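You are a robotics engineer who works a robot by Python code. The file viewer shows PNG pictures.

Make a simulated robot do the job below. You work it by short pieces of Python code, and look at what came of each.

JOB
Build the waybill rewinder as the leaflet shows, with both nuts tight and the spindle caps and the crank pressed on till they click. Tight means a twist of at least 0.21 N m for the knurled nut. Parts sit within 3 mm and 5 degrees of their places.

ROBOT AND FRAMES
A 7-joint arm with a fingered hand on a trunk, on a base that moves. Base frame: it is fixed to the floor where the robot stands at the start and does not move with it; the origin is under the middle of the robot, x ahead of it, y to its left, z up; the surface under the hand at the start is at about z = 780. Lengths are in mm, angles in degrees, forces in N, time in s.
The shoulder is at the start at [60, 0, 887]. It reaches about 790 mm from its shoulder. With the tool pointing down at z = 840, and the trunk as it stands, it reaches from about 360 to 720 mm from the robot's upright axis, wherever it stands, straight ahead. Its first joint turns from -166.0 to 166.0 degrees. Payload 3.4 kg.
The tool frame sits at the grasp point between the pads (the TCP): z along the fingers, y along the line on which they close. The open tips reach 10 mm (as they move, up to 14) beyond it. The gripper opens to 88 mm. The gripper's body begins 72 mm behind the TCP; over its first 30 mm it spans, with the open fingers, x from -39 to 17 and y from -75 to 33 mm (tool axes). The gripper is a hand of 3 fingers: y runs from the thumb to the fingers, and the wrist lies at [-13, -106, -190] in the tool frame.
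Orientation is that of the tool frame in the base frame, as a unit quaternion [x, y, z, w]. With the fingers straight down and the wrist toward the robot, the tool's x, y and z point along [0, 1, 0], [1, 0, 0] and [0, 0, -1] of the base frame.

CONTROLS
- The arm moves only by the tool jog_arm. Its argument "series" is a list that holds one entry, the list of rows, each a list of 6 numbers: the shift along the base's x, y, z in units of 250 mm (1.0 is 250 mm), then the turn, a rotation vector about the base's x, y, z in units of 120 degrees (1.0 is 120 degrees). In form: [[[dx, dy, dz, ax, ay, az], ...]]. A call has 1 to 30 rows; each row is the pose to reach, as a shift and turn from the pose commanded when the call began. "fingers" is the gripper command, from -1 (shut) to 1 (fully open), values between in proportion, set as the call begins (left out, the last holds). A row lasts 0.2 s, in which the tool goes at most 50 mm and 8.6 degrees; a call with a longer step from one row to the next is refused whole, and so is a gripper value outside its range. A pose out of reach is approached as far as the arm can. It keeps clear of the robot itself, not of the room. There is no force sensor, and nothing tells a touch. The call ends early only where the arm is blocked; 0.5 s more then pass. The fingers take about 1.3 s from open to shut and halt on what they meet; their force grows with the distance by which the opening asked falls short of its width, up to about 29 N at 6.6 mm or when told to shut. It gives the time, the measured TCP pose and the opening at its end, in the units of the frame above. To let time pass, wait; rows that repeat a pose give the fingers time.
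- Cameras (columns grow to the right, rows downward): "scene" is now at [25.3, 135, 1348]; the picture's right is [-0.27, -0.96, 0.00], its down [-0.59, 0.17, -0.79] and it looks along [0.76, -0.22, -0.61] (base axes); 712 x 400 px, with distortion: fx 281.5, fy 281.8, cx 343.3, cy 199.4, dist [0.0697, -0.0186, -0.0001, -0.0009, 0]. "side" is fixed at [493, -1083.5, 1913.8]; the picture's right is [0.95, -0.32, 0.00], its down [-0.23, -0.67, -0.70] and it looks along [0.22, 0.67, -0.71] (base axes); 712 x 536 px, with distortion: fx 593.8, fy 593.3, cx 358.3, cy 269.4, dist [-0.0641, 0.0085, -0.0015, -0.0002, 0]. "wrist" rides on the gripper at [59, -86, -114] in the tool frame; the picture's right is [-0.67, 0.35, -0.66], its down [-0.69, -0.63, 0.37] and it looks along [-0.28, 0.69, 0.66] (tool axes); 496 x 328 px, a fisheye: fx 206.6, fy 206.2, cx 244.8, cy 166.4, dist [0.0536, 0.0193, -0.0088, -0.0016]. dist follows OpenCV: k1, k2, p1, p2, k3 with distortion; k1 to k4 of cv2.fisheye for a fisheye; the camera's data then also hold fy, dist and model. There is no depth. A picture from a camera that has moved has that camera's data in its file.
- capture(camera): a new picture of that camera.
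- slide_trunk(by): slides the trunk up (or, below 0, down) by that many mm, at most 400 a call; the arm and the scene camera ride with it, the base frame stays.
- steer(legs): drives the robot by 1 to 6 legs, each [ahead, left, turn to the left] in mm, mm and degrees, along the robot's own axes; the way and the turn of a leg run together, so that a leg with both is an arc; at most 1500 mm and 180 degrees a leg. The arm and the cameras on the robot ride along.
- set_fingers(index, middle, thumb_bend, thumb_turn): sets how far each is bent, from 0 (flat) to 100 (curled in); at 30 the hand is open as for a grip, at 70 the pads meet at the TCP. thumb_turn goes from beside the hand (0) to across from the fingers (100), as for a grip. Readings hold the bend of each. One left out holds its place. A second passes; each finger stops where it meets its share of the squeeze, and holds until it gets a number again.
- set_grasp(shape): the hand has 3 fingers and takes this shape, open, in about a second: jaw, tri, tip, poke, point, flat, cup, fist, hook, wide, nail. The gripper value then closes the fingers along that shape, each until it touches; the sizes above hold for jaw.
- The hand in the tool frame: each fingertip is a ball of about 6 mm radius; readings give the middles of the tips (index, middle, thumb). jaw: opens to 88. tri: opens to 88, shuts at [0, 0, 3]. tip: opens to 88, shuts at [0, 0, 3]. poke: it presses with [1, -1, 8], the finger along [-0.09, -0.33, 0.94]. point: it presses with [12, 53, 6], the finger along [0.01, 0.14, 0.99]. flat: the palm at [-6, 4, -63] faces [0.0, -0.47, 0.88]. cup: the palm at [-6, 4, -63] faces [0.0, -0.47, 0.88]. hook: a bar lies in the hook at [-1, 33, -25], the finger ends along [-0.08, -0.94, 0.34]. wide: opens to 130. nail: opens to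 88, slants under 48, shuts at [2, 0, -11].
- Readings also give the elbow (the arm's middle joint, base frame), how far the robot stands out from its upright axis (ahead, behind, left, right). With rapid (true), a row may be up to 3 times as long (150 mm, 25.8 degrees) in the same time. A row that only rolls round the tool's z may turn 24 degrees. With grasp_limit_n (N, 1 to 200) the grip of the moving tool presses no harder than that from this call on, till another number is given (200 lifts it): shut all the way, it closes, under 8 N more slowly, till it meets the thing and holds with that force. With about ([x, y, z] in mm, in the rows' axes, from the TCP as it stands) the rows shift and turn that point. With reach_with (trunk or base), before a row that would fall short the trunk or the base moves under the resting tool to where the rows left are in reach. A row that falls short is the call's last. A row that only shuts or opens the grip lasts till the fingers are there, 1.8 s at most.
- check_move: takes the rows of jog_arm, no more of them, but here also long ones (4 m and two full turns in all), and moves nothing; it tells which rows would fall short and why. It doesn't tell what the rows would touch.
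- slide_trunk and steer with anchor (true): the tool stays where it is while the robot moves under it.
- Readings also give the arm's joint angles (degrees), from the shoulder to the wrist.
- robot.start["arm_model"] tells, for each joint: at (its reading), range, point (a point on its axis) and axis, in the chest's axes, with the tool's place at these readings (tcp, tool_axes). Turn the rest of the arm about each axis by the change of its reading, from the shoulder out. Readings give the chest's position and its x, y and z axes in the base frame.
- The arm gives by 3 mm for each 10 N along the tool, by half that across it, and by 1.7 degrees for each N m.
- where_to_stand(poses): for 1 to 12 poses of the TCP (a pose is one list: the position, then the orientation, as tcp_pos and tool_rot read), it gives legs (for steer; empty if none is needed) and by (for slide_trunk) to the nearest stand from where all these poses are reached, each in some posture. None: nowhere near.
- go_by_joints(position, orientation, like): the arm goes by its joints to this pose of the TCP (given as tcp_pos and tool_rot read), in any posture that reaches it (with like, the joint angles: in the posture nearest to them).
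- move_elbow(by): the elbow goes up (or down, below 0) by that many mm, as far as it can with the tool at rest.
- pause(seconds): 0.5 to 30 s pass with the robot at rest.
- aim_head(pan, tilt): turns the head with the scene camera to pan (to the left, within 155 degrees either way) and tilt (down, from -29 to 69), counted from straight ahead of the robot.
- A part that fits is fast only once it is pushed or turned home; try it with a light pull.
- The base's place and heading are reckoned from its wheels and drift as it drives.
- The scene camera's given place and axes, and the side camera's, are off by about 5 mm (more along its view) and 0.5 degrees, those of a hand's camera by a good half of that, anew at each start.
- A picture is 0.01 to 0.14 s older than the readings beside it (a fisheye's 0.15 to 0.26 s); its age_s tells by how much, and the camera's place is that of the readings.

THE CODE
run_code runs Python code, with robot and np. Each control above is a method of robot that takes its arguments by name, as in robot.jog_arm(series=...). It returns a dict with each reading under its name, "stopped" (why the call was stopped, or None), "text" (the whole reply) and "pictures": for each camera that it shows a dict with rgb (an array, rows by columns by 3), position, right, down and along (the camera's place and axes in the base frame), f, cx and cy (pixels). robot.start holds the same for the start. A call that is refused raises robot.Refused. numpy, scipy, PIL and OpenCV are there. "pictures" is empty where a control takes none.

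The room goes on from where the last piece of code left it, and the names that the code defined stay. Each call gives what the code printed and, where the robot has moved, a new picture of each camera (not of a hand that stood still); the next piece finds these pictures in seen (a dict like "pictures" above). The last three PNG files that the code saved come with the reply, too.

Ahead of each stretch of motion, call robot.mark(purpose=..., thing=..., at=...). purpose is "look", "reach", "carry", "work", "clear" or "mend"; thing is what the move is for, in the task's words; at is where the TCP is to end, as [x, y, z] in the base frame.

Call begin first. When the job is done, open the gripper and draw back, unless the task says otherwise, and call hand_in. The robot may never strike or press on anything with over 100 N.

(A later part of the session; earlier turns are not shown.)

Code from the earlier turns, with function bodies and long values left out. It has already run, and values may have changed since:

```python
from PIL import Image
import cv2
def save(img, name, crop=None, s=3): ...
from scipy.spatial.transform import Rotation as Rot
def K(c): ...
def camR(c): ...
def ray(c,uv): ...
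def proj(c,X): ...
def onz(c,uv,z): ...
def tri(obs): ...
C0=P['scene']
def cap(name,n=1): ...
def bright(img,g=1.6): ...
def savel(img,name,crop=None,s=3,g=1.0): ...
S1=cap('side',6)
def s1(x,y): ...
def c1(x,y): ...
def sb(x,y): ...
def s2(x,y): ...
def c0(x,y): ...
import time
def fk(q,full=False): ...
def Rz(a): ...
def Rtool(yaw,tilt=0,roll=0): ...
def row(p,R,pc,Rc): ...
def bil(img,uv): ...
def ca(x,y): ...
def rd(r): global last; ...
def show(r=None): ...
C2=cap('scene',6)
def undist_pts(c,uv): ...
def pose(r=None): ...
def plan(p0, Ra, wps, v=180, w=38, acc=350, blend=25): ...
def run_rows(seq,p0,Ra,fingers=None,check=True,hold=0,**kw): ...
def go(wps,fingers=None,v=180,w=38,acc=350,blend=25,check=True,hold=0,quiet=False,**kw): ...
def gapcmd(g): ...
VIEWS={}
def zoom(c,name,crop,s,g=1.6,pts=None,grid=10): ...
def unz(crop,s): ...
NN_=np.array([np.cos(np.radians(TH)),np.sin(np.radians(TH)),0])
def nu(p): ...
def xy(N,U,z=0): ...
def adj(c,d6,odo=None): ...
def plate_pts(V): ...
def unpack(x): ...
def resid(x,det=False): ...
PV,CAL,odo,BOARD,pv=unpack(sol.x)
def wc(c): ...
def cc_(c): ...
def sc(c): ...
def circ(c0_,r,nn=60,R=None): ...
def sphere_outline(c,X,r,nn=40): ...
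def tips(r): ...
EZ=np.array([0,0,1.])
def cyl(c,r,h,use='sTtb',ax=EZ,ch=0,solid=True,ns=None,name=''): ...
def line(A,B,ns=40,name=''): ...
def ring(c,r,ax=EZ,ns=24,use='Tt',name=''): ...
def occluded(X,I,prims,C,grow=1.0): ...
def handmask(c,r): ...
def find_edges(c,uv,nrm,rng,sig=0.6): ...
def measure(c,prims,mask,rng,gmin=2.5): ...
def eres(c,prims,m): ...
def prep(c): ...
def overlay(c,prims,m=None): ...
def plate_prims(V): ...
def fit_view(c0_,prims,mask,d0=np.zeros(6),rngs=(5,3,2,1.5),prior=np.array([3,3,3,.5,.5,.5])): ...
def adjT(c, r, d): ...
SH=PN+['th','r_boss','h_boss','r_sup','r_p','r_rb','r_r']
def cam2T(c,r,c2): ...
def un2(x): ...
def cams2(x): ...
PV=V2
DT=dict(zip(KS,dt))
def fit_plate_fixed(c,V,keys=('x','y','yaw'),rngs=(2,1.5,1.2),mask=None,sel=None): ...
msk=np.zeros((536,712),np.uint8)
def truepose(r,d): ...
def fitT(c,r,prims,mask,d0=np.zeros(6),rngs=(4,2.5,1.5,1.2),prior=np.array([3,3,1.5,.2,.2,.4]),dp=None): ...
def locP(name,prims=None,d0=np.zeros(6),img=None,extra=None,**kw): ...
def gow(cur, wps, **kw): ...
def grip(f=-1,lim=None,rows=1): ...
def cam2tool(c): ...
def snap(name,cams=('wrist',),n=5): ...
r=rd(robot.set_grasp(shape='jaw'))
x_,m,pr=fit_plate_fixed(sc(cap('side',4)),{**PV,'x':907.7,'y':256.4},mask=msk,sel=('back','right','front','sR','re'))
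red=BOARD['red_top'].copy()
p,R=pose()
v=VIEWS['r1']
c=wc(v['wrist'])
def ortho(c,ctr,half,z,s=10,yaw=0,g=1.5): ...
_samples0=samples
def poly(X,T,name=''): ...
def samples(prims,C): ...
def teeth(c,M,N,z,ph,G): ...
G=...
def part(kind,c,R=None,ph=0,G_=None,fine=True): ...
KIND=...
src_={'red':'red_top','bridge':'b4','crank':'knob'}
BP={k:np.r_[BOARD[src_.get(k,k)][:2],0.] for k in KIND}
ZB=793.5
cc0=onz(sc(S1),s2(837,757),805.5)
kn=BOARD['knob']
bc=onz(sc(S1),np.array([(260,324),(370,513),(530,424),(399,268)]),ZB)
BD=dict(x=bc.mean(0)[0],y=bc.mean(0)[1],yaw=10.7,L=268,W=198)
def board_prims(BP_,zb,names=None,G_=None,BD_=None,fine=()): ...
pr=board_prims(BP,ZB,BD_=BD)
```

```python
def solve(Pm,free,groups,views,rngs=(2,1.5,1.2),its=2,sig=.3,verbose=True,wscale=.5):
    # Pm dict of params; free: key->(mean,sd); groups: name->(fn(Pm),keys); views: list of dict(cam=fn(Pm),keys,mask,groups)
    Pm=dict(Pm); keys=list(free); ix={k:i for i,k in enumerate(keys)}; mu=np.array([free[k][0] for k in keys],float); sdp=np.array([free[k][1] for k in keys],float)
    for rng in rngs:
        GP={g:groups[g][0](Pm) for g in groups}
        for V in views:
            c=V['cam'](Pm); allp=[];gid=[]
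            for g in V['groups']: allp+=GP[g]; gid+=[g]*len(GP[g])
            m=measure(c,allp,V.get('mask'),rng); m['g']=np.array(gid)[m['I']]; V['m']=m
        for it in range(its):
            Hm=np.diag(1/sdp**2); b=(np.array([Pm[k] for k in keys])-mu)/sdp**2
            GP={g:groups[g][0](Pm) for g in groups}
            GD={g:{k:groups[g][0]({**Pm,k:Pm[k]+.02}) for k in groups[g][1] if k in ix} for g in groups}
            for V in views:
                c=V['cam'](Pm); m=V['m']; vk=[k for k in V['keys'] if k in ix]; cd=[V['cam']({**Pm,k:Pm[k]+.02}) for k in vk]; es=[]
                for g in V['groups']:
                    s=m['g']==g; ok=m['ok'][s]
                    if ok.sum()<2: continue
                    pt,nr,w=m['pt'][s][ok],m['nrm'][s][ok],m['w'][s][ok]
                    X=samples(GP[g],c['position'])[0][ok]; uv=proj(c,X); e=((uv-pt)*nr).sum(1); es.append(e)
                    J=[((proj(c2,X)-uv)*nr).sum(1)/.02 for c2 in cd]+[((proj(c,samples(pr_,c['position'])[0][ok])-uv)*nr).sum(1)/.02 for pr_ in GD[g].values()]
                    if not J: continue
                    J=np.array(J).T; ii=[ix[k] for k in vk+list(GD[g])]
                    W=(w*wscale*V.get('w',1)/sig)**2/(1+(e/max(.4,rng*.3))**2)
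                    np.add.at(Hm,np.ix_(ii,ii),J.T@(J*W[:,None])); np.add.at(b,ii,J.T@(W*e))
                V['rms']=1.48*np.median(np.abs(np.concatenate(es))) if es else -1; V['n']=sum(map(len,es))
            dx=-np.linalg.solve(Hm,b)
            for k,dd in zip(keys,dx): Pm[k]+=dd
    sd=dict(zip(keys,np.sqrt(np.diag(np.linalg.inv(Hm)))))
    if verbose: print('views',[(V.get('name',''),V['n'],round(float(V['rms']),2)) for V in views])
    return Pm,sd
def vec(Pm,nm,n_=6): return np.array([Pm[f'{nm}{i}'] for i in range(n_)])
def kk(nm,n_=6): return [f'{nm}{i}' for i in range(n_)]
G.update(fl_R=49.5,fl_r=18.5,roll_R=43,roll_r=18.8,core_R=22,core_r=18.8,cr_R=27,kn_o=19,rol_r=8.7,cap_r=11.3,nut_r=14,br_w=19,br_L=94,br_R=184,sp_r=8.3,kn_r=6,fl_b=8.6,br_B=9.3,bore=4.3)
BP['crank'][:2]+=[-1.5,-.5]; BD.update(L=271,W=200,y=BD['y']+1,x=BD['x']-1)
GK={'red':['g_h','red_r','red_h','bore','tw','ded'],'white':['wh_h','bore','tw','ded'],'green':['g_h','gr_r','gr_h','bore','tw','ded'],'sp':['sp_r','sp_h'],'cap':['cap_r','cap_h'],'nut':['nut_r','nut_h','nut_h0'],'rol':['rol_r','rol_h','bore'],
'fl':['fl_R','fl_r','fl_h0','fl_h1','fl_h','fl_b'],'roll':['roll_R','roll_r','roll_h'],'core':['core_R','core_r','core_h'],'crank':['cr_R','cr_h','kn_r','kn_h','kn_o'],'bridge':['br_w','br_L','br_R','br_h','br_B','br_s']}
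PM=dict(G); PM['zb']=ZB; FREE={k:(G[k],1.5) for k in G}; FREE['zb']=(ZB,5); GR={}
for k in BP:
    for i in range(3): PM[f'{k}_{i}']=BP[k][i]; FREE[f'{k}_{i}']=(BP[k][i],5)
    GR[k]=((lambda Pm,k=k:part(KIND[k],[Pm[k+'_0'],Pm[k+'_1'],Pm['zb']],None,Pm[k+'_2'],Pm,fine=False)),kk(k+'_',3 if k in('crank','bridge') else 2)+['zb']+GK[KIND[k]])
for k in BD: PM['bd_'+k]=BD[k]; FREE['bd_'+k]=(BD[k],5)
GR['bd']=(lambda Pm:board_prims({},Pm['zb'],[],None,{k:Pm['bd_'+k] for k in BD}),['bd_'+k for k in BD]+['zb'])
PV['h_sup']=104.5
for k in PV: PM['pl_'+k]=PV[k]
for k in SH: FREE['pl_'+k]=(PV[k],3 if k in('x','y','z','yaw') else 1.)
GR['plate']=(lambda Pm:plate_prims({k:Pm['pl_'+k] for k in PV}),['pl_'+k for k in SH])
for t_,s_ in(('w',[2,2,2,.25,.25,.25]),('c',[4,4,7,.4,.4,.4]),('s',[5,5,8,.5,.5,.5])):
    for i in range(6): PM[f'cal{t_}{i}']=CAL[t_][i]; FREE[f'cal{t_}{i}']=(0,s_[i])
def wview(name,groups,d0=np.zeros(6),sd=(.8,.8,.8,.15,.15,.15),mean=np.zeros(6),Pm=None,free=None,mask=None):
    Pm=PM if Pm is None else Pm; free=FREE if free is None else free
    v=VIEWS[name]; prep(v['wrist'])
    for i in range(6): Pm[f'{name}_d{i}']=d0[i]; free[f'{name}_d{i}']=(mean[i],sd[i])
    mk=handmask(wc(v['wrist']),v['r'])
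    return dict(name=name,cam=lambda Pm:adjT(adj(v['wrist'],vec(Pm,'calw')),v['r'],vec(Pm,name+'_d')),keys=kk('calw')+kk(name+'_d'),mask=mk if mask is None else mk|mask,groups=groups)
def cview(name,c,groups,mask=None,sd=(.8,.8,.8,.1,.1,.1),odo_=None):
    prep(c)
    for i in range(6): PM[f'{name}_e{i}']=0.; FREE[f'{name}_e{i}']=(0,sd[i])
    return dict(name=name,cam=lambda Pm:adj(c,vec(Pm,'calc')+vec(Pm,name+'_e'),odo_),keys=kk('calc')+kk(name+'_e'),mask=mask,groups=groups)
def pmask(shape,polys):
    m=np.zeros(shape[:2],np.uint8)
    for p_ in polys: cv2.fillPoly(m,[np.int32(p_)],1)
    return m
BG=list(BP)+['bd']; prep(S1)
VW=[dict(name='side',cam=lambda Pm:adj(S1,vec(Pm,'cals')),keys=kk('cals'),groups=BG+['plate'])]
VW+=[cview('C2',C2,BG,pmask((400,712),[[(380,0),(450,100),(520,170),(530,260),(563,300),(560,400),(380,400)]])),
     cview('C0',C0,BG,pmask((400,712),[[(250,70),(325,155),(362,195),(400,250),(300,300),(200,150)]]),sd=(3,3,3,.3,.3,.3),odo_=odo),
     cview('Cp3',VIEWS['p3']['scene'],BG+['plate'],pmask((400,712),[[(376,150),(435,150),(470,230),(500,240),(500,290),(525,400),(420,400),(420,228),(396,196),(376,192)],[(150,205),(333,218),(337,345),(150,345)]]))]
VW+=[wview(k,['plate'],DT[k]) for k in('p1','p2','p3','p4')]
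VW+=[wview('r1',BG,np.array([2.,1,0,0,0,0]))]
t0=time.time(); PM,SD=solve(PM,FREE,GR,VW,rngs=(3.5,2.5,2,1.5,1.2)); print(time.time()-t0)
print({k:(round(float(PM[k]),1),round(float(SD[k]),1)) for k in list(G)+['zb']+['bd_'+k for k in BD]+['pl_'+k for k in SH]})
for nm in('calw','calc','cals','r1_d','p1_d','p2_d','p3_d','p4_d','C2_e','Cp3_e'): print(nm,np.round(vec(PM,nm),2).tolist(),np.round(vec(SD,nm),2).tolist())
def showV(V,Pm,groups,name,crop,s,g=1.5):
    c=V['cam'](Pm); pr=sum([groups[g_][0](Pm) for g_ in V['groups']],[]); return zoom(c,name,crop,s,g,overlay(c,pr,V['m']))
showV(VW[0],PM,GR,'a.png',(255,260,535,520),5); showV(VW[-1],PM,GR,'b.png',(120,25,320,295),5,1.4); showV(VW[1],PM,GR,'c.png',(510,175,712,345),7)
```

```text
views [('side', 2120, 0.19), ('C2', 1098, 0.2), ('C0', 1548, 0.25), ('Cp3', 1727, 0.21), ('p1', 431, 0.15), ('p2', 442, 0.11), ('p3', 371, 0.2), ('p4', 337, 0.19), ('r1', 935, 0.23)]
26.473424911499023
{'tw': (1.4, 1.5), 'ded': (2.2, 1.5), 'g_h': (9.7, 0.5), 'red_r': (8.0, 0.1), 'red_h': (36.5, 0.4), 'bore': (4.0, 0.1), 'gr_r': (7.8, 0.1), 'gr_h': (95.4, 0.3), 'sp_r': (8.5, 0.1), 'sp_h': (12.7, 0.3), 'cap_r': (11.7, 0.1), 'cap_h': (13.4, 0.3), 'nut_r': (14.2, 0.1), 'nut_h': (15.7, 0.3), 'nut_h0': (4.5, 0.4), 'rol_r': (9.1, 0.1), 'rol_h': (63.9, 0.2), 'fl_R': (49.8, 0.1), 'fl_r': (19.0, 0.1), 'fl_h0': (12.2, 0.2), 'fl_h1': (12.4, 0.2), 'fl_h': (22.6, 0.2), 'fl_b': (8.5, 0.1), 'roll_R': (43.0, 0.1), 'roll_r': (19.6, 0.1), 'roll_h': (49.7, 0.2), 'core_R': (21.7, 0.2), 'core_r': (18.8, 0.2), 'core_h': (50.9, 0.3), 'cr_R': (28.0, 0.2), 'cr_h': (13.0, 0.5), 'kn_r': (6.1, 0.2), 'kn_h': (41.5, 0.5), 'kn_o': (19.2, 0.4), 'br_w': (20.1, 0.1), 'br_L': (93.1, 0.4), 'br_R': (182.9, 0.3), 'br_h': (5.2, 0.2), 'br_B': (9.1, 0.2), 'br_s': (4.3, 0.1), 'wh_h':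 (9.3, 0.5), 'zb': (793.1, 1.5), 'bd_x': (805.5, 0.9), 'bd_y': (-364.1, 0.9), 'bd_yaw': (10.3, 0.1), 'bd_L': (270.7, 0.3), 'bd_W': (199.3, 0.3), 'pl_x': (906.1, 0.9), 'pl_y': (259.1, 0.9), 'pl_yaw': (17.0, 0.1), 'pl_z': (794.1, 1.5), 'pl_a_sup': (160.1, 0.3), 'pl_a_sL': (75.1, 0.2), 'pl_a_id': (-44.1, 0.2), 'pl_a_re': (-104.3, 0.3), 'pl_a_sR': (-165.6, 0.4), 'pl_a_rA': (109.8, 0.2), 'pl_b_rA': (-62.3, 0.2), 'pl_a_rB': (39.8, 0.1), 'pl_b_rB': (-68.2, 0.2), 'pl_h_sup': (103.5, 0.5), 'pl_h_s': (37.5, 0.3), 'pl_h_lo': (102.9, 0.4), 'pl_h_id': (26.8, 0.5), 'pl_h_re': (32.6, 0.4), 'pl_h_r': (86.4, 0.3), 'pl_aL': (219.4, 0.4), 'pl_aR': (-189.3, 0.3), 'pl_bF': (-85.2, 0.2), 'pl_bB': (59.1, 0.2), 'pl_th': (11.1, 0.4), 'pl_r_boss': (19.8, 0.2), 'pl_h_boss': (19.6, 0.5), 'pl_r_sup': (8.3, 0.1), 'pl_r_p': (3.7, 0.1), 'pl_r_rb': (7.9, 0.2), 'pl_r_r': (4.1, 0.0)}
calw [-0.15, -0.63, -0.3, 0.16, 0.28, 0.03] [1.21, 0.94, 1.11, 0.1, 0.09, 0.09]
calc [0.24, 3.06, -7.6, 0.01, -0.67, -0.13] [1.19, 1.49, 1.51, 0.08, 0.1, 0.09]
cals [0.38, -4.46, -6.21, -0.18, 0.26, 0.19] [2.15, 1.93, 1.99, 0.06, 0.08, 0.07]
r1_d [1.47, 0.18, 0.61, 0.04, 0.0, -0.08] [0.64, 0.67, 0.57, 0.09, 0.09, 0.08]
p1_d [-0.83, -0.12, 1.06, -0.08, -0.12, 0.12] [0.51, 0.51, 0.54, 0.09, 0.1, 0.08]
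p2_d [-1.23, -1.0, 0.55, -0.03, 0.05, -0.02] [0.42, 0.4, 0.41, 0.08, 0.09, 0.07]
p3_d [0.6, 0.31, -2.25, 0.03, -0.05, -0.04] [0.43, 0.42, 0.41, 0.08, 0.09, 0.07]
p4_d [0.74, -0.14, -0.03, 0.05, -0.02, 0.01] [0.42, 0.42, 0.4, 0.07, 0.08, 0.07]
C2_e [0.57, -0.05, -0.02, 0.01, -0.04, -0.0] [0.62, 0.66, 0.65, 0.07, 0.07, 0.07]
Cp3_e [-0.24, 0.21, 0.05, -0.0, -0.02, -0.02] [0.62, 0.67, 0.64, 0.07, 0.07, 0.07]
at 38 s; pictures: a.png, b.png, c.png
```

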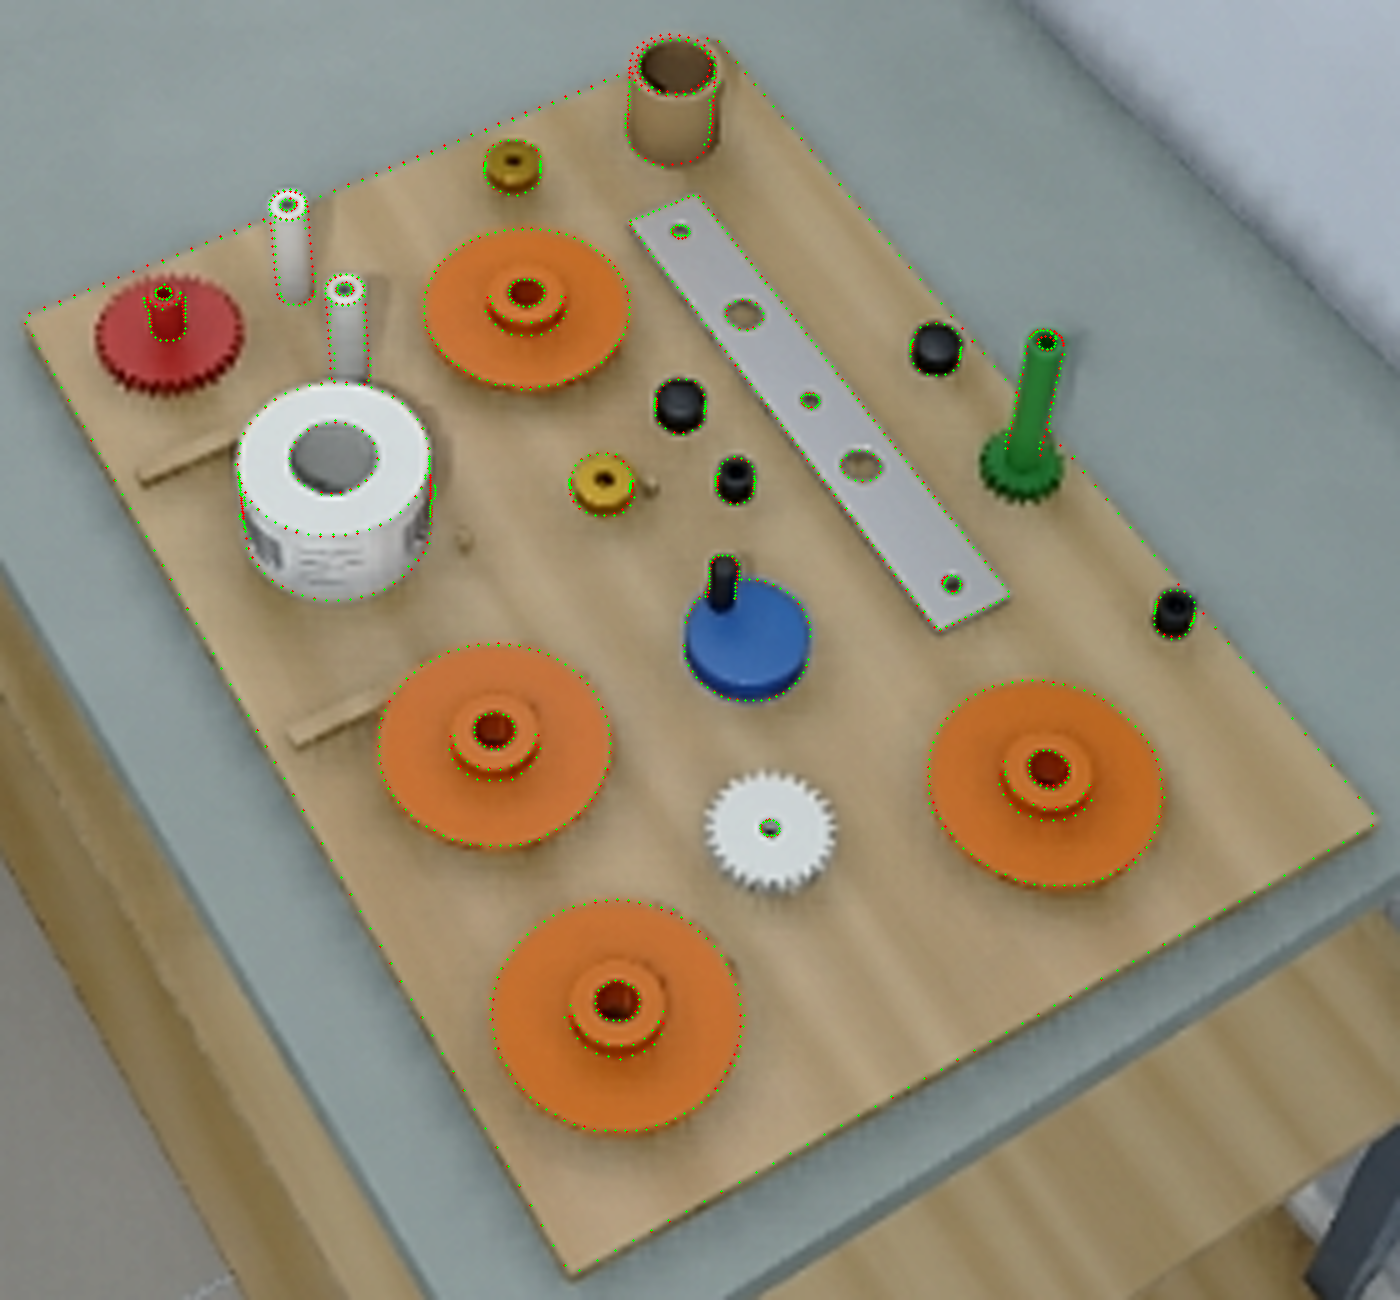

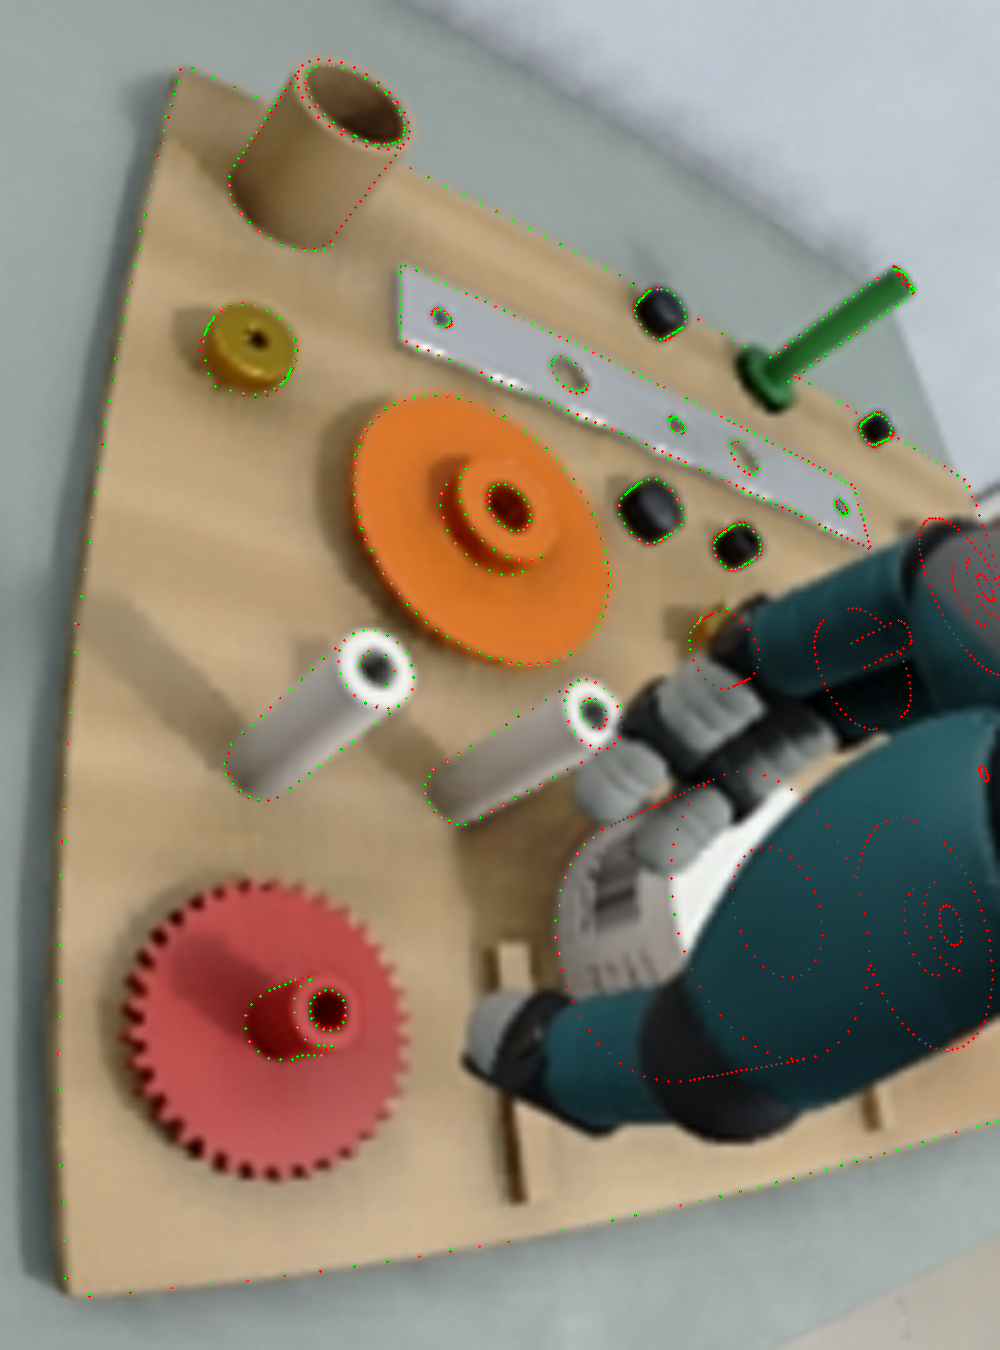

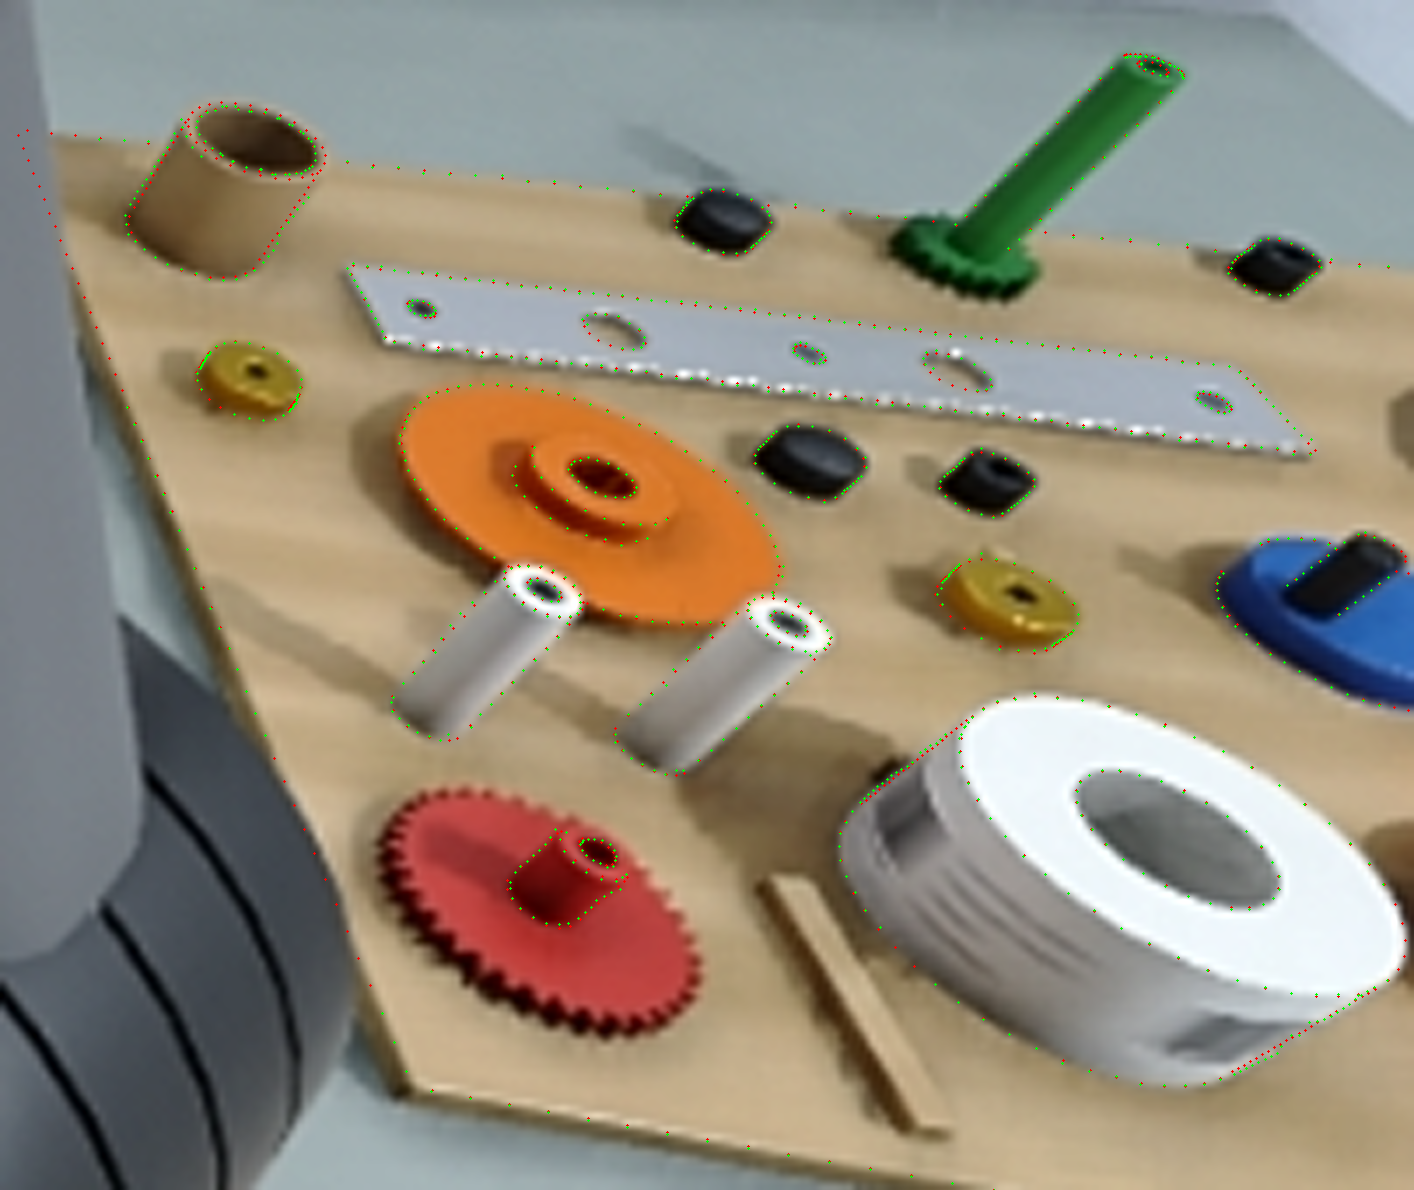

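```python
def adopt(Pm):
    global ZB
    for k in G: G[k]=float(Pm[k])
    for k in PV: PV[k]=float(Pm['pl_'+k])
    for t_ in 'wcs': CAL[t_]=vec(Pm,'cal'+t_)
    for k in BP: BP[k]=vec(Pm,k+'_',3)
    for k in BD: BD[k]=float(Pm['bd_'+k])
    ZB=float(Pm['zb'])
adopt(PM); PV['x']+=.5; PV['y']+=.25
ONB=set(BP)   # parts still on the board
ODO=np.zeros(3)  # reading->model: shift x,y and turn about the robot's axis
def Bprims(skip=(),fine=()): return board_prims(BP,ZB,[k for k in BP if k in ONB and k not in skip],None,BD,fine)
def gear_phase(c,kind,cen,R=None,mask=None):
    N={'red':34,'white':26,'green':18}[kind]; M=np.eye(3) if R is None else R.as_matrix(); h=G['wh_h' if kind=='white' else 'g_h']
    a=np.linspace(0,2*np.pi,N*16,endpoint=False); uv=proj(c,np.array(cen)+np.c_[N*np.cos(a),N*np.sin(a),h+0*a]@M.T)
    ref=np.median(bil(c['rgb'],proj(c,np.array(cen)+np.c_[(N-5)*np.cos(a),(N-5)*np.sin(a),h+0*a]@M.T)),0)
    s=-np.linalg.norm(bil(c['rgb'],uv)-ref,axis=1); ok=np.ones(len(a),bool)
    if mask is not None: ok=mask[np.clip(uv[:,1].round().astype(int),0,mask.shape[0]-1),np.clip(uv[:,0].round().astype(int),0,mask.shape[1]-1)]==0
    from scipy.ndimage import uniform_filter1d
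    s=s-uniform_filter1d(s,16,mode='wrap'); s=s/(np.sqrt(uniform_filter1d(s*s,32,mode='wrap'))+2); z=(s*np.exp(1j*N*a))[ok].mean()
    return np.degrees(np.angle(z))/N,abs(z)
cur=locP('r1',Bprims(),vec(PM,'r1_d'))
c=VIEWS['r1']['cam']; ph,q_=gear_phase(c,'red',np.r_[BP['red'][:2],ZB]); BP['red'][2]=ph; print(ph,q_)
zoom(c,'a.png',(135,190,215,270),14,1.5,overlay(c,part('red',np.r_[BP['red'][:2],ZB],None,ph)))
Rg=Rtool(-27,2); tg=np.r_[BP['red'][:2],ZB+25]-Rg.apply([-1.3,0,3])
gow(cur,[(tg+[0,0,25],Rg),(tg,Rg,50)],v=120)
snap('r2'); cur=locP('r2',Bprims(fine=('red',)),VIEWS['r1']['d'],img='b.png'); print('err',cur[0]-tg,np.degrees((cur[1]*Rg.inv()).as_rotvec()))
```

```text
r1 d [1.52, 0.2, 0.65, 0.05, 0.02, -0.09] sd [0.1, 0.12, 0.18, 0.04, 0.04, 0.02] n 934 rms 0.21 true [629.15, -171.99, 914.39]
-2.3036874715542197 0.5600468138588337
rows 7 t 40.3 tcp [626.5, -171.6, 819.2] moved-asked [ 1.7 -2.5 -1.3] gap 34.1 q [70.3, 26.7, 30.0, 131.4, 28.3, -16.1, -38.8]
r2 d [1.24, 0.38, 0.73, 0.05, -0.05, -0.09] sd [0.08, 0.08, 0.11, 0.03, 0.03, 0.02] n 934 rms 0.27 true [627.04, -170.38, 821.04]
err [-0.  -0.5 -0.1] [-0.  -0.  -0.2]
at 40 s; pictures: scene, wrist, side, a.png, b.png
```

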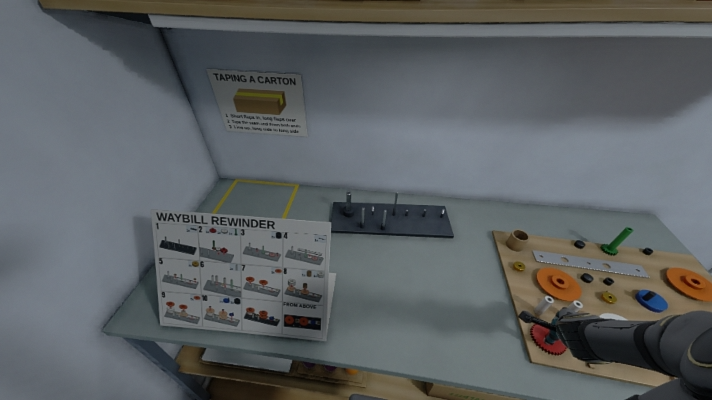

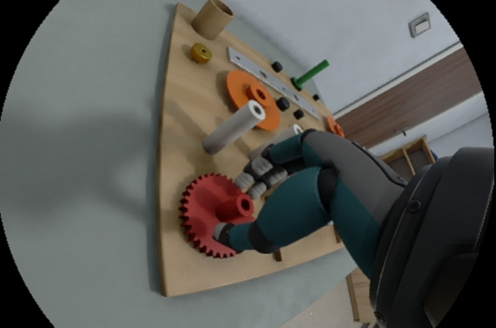

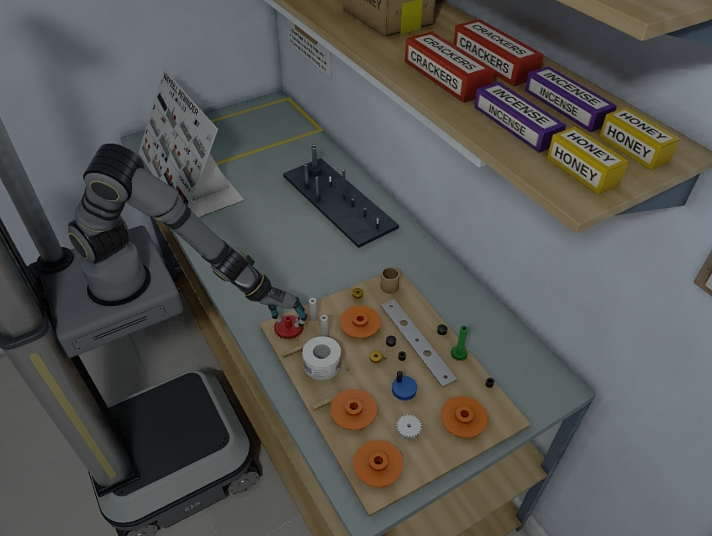

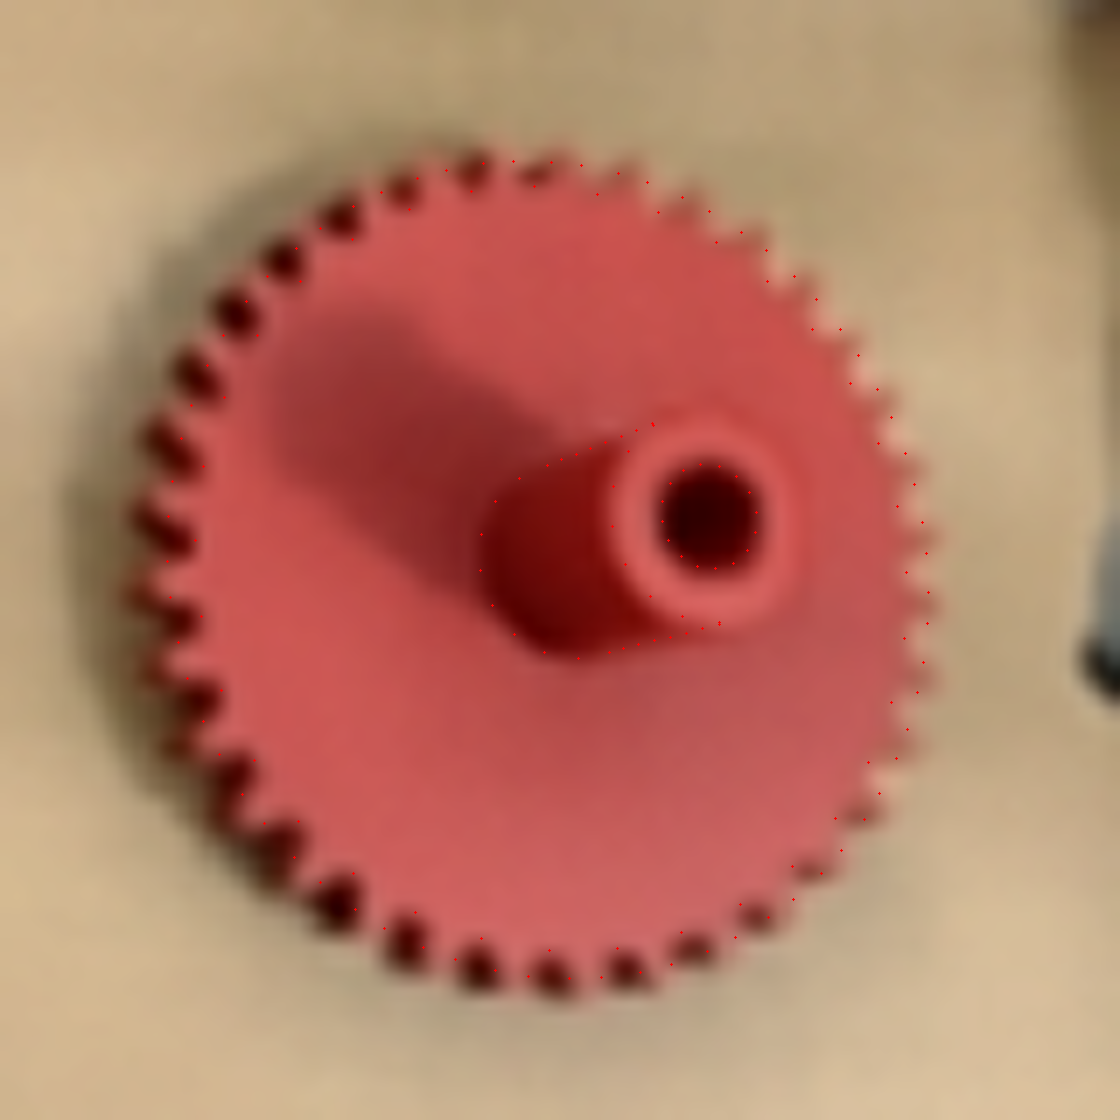

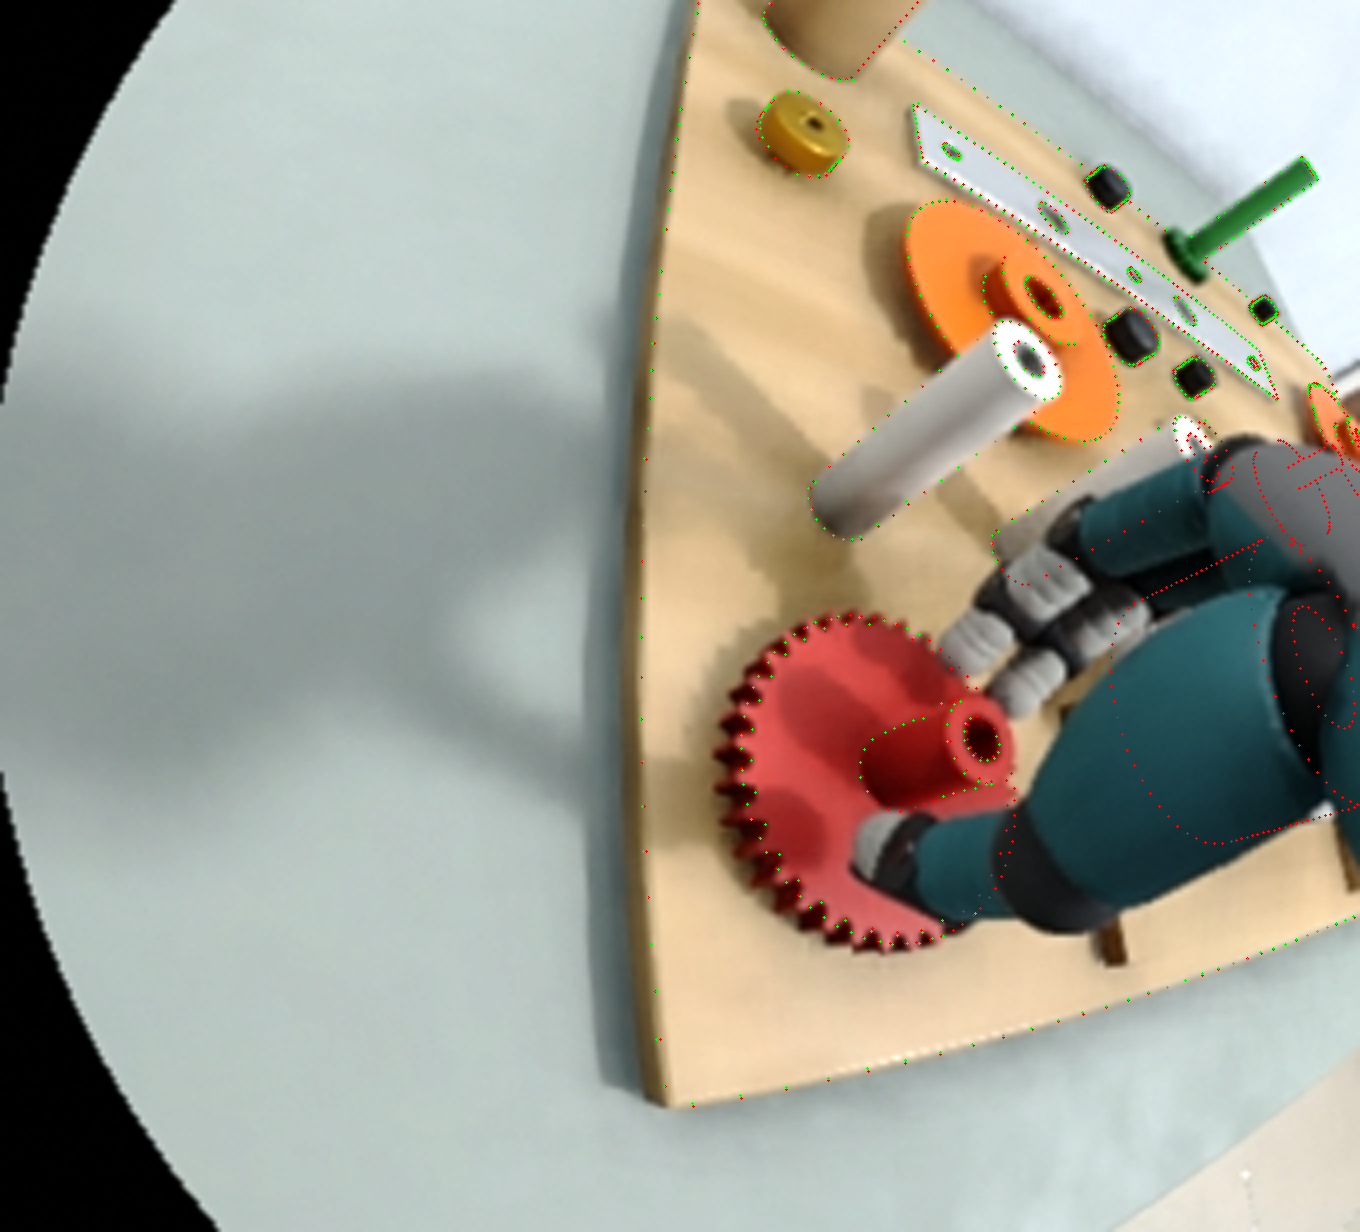

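```python
def fit_held(name,kind,c0_,R0_=None,ph=0.,rngs=(2,1.5,1.2),sd=(2,2,2,3,3,10),cam=None,img=None,crop=(160,130,290,270),extra=None,others=(),s=9,mask=None):
    v=VIEWS[name]; c=prep(cam or v['cam']); mk=handmask(c,v['r']) if mask is None else mask
    if extra is not None: mk=mk|extra
    R0_=R0_ or Rot.identity(); Pm={f'h{i}':0. for i in range(6)}; fr={f'h{i}':(0,sd[i]) for i in range(6)}; piv=v['true'][0]
    def pz(Pm):
        h=vec(Pm,'h'); Q=Rot.from_rotvec(np.radians([h[3],h[4],0])); return piv+Q.apply(np.array(c0_)-piv)+h[:3],Q*R0_,ph+h[5]
    gr={'h':(lambda Pm:part(kind,*pz(Pm)),kk('h'))}
    V=[dict(name=name,cam=lambda Pm:c,keys=[],mask=mk,groups=['h'])]+[dict(name='o',cam=(lambda Pm,c2=prep(c2):c2),keys=[],mask=m2,groups=['h']) for c2,m2 in others]
    Pm,sd_=solve(Pm,fr,gr,V,rngs=rngs); cc,R,p_=pz(Pm); tp,tR=v['true']
    ax=R.apply(EZ); print(name,kind,'c',np.round(cc,2).tolist(),'tilt',np.round(np.degrees(ax[:2]),2).tolist(),'ph',round(p_,2),'in tool',np.round(tR.inv().apply(cc-tp),2).tolist(),'axis in tool',np.round(np.degrees(tR.inv().apply(ax)[:2]),2).tolist(),'sd',np.round(vec(sd_,'h'),2).tolist())
    if img: showV(V[0],Pm,gr,img,crop,s)
    v['held']=(cc,R,p_); v['inhand']=(tR.inv().apply(cc-tp),tR.inv()*R,p_); return cc,R,p_
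def carried(name_from,cur):
    o,Q,p_=VIEWS[name_from]['inhand']; return cur[0]+cur[1].apply(o),cur[1]*Q,p_
def partmask(c,prims,grow=3):
    m=np.zeros(c['rgb'].shape[:2],np.uint8)
    for p in prims:
        if p['k']=='cyl' and p['solid']:
            e1=np.cross(p['ax'],[1,0,0]);e1/=np.linalg.norm(e1);e2=np.cross(p['ax'],e1);a=np.linspace(0,6.283,24)
            X=p['c']+p['r']*(np.outer(np.cos(a),e1)+np.outer(np.sin(a),e2)); X=np.vstack([X,X+p['ax']*p['h']/2,X+p['ax']*p['h']])
        elif p['k']=='poly': X=np.vstack([p['X'],p['X']-[0,0,9]])
        else: continue
        cv2.fillConvexPoly(m,cv2.convexHull(np.int32(np.round(proj(c,X)))),1)
    return cv2.dilate(m,np.ones((2*grow+1,2*grow+1),np.uint8))
fit_held('r2','red',np.r_[BP['red'][:2],ZB],None,BP['red'][2])
grip(-1,10)
snap('r3'); ex=partmask(VIEWS['r2']['cam'],part('red',*VIEWS['r2']['held']))
cur=locP('r3',Bprims(skip=('red',)),VIEWS['r2']['d'],extra=ex)
fit_held('r3','red',*VIEWS['r2']['held'],img='a.png')
```

```text
views [('r2', 97, 0.43)]
r2 red c [626.95, -171.1, 793.43] tilt [-1.14, 0.42] ph -1.55 in tool [-0.67, -0.73, 27.6] axis in tool [-0.17, 0.84] sd [0.22, 0.36, 0.51, 0.54, 0.44, 0.33]
t 42.2 gap 11.0 tips [[4.3, 12.6, 3.1], [-10.1, 10.6, 3.6], [1.0, -9.8, 1.9]] tcp [626.6, -171.6, 819.2] None
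r3 d [1.52, 0.35, 0.35, 0.07, -0.06, -0.06] sd [0.09, 0.09, 0.11, 0.03, 0.03, 0.02] n 831 rms 0.25 true [627.41, -170.41, 820.55]
views [('r3', 47, 0.5)]
r3 red c [627.46, -171.18, 793.61] tilt [-2.36, 1.39] ph -0.36 in tool [-0.66, -0.57, 26.94] axis in tool [0.15, -0.7] sd [0.34, 0.48, 0.66, 0.83, 0.88, 0.5]
at 42 s; pictures: scene, wrist, side, a.png
```

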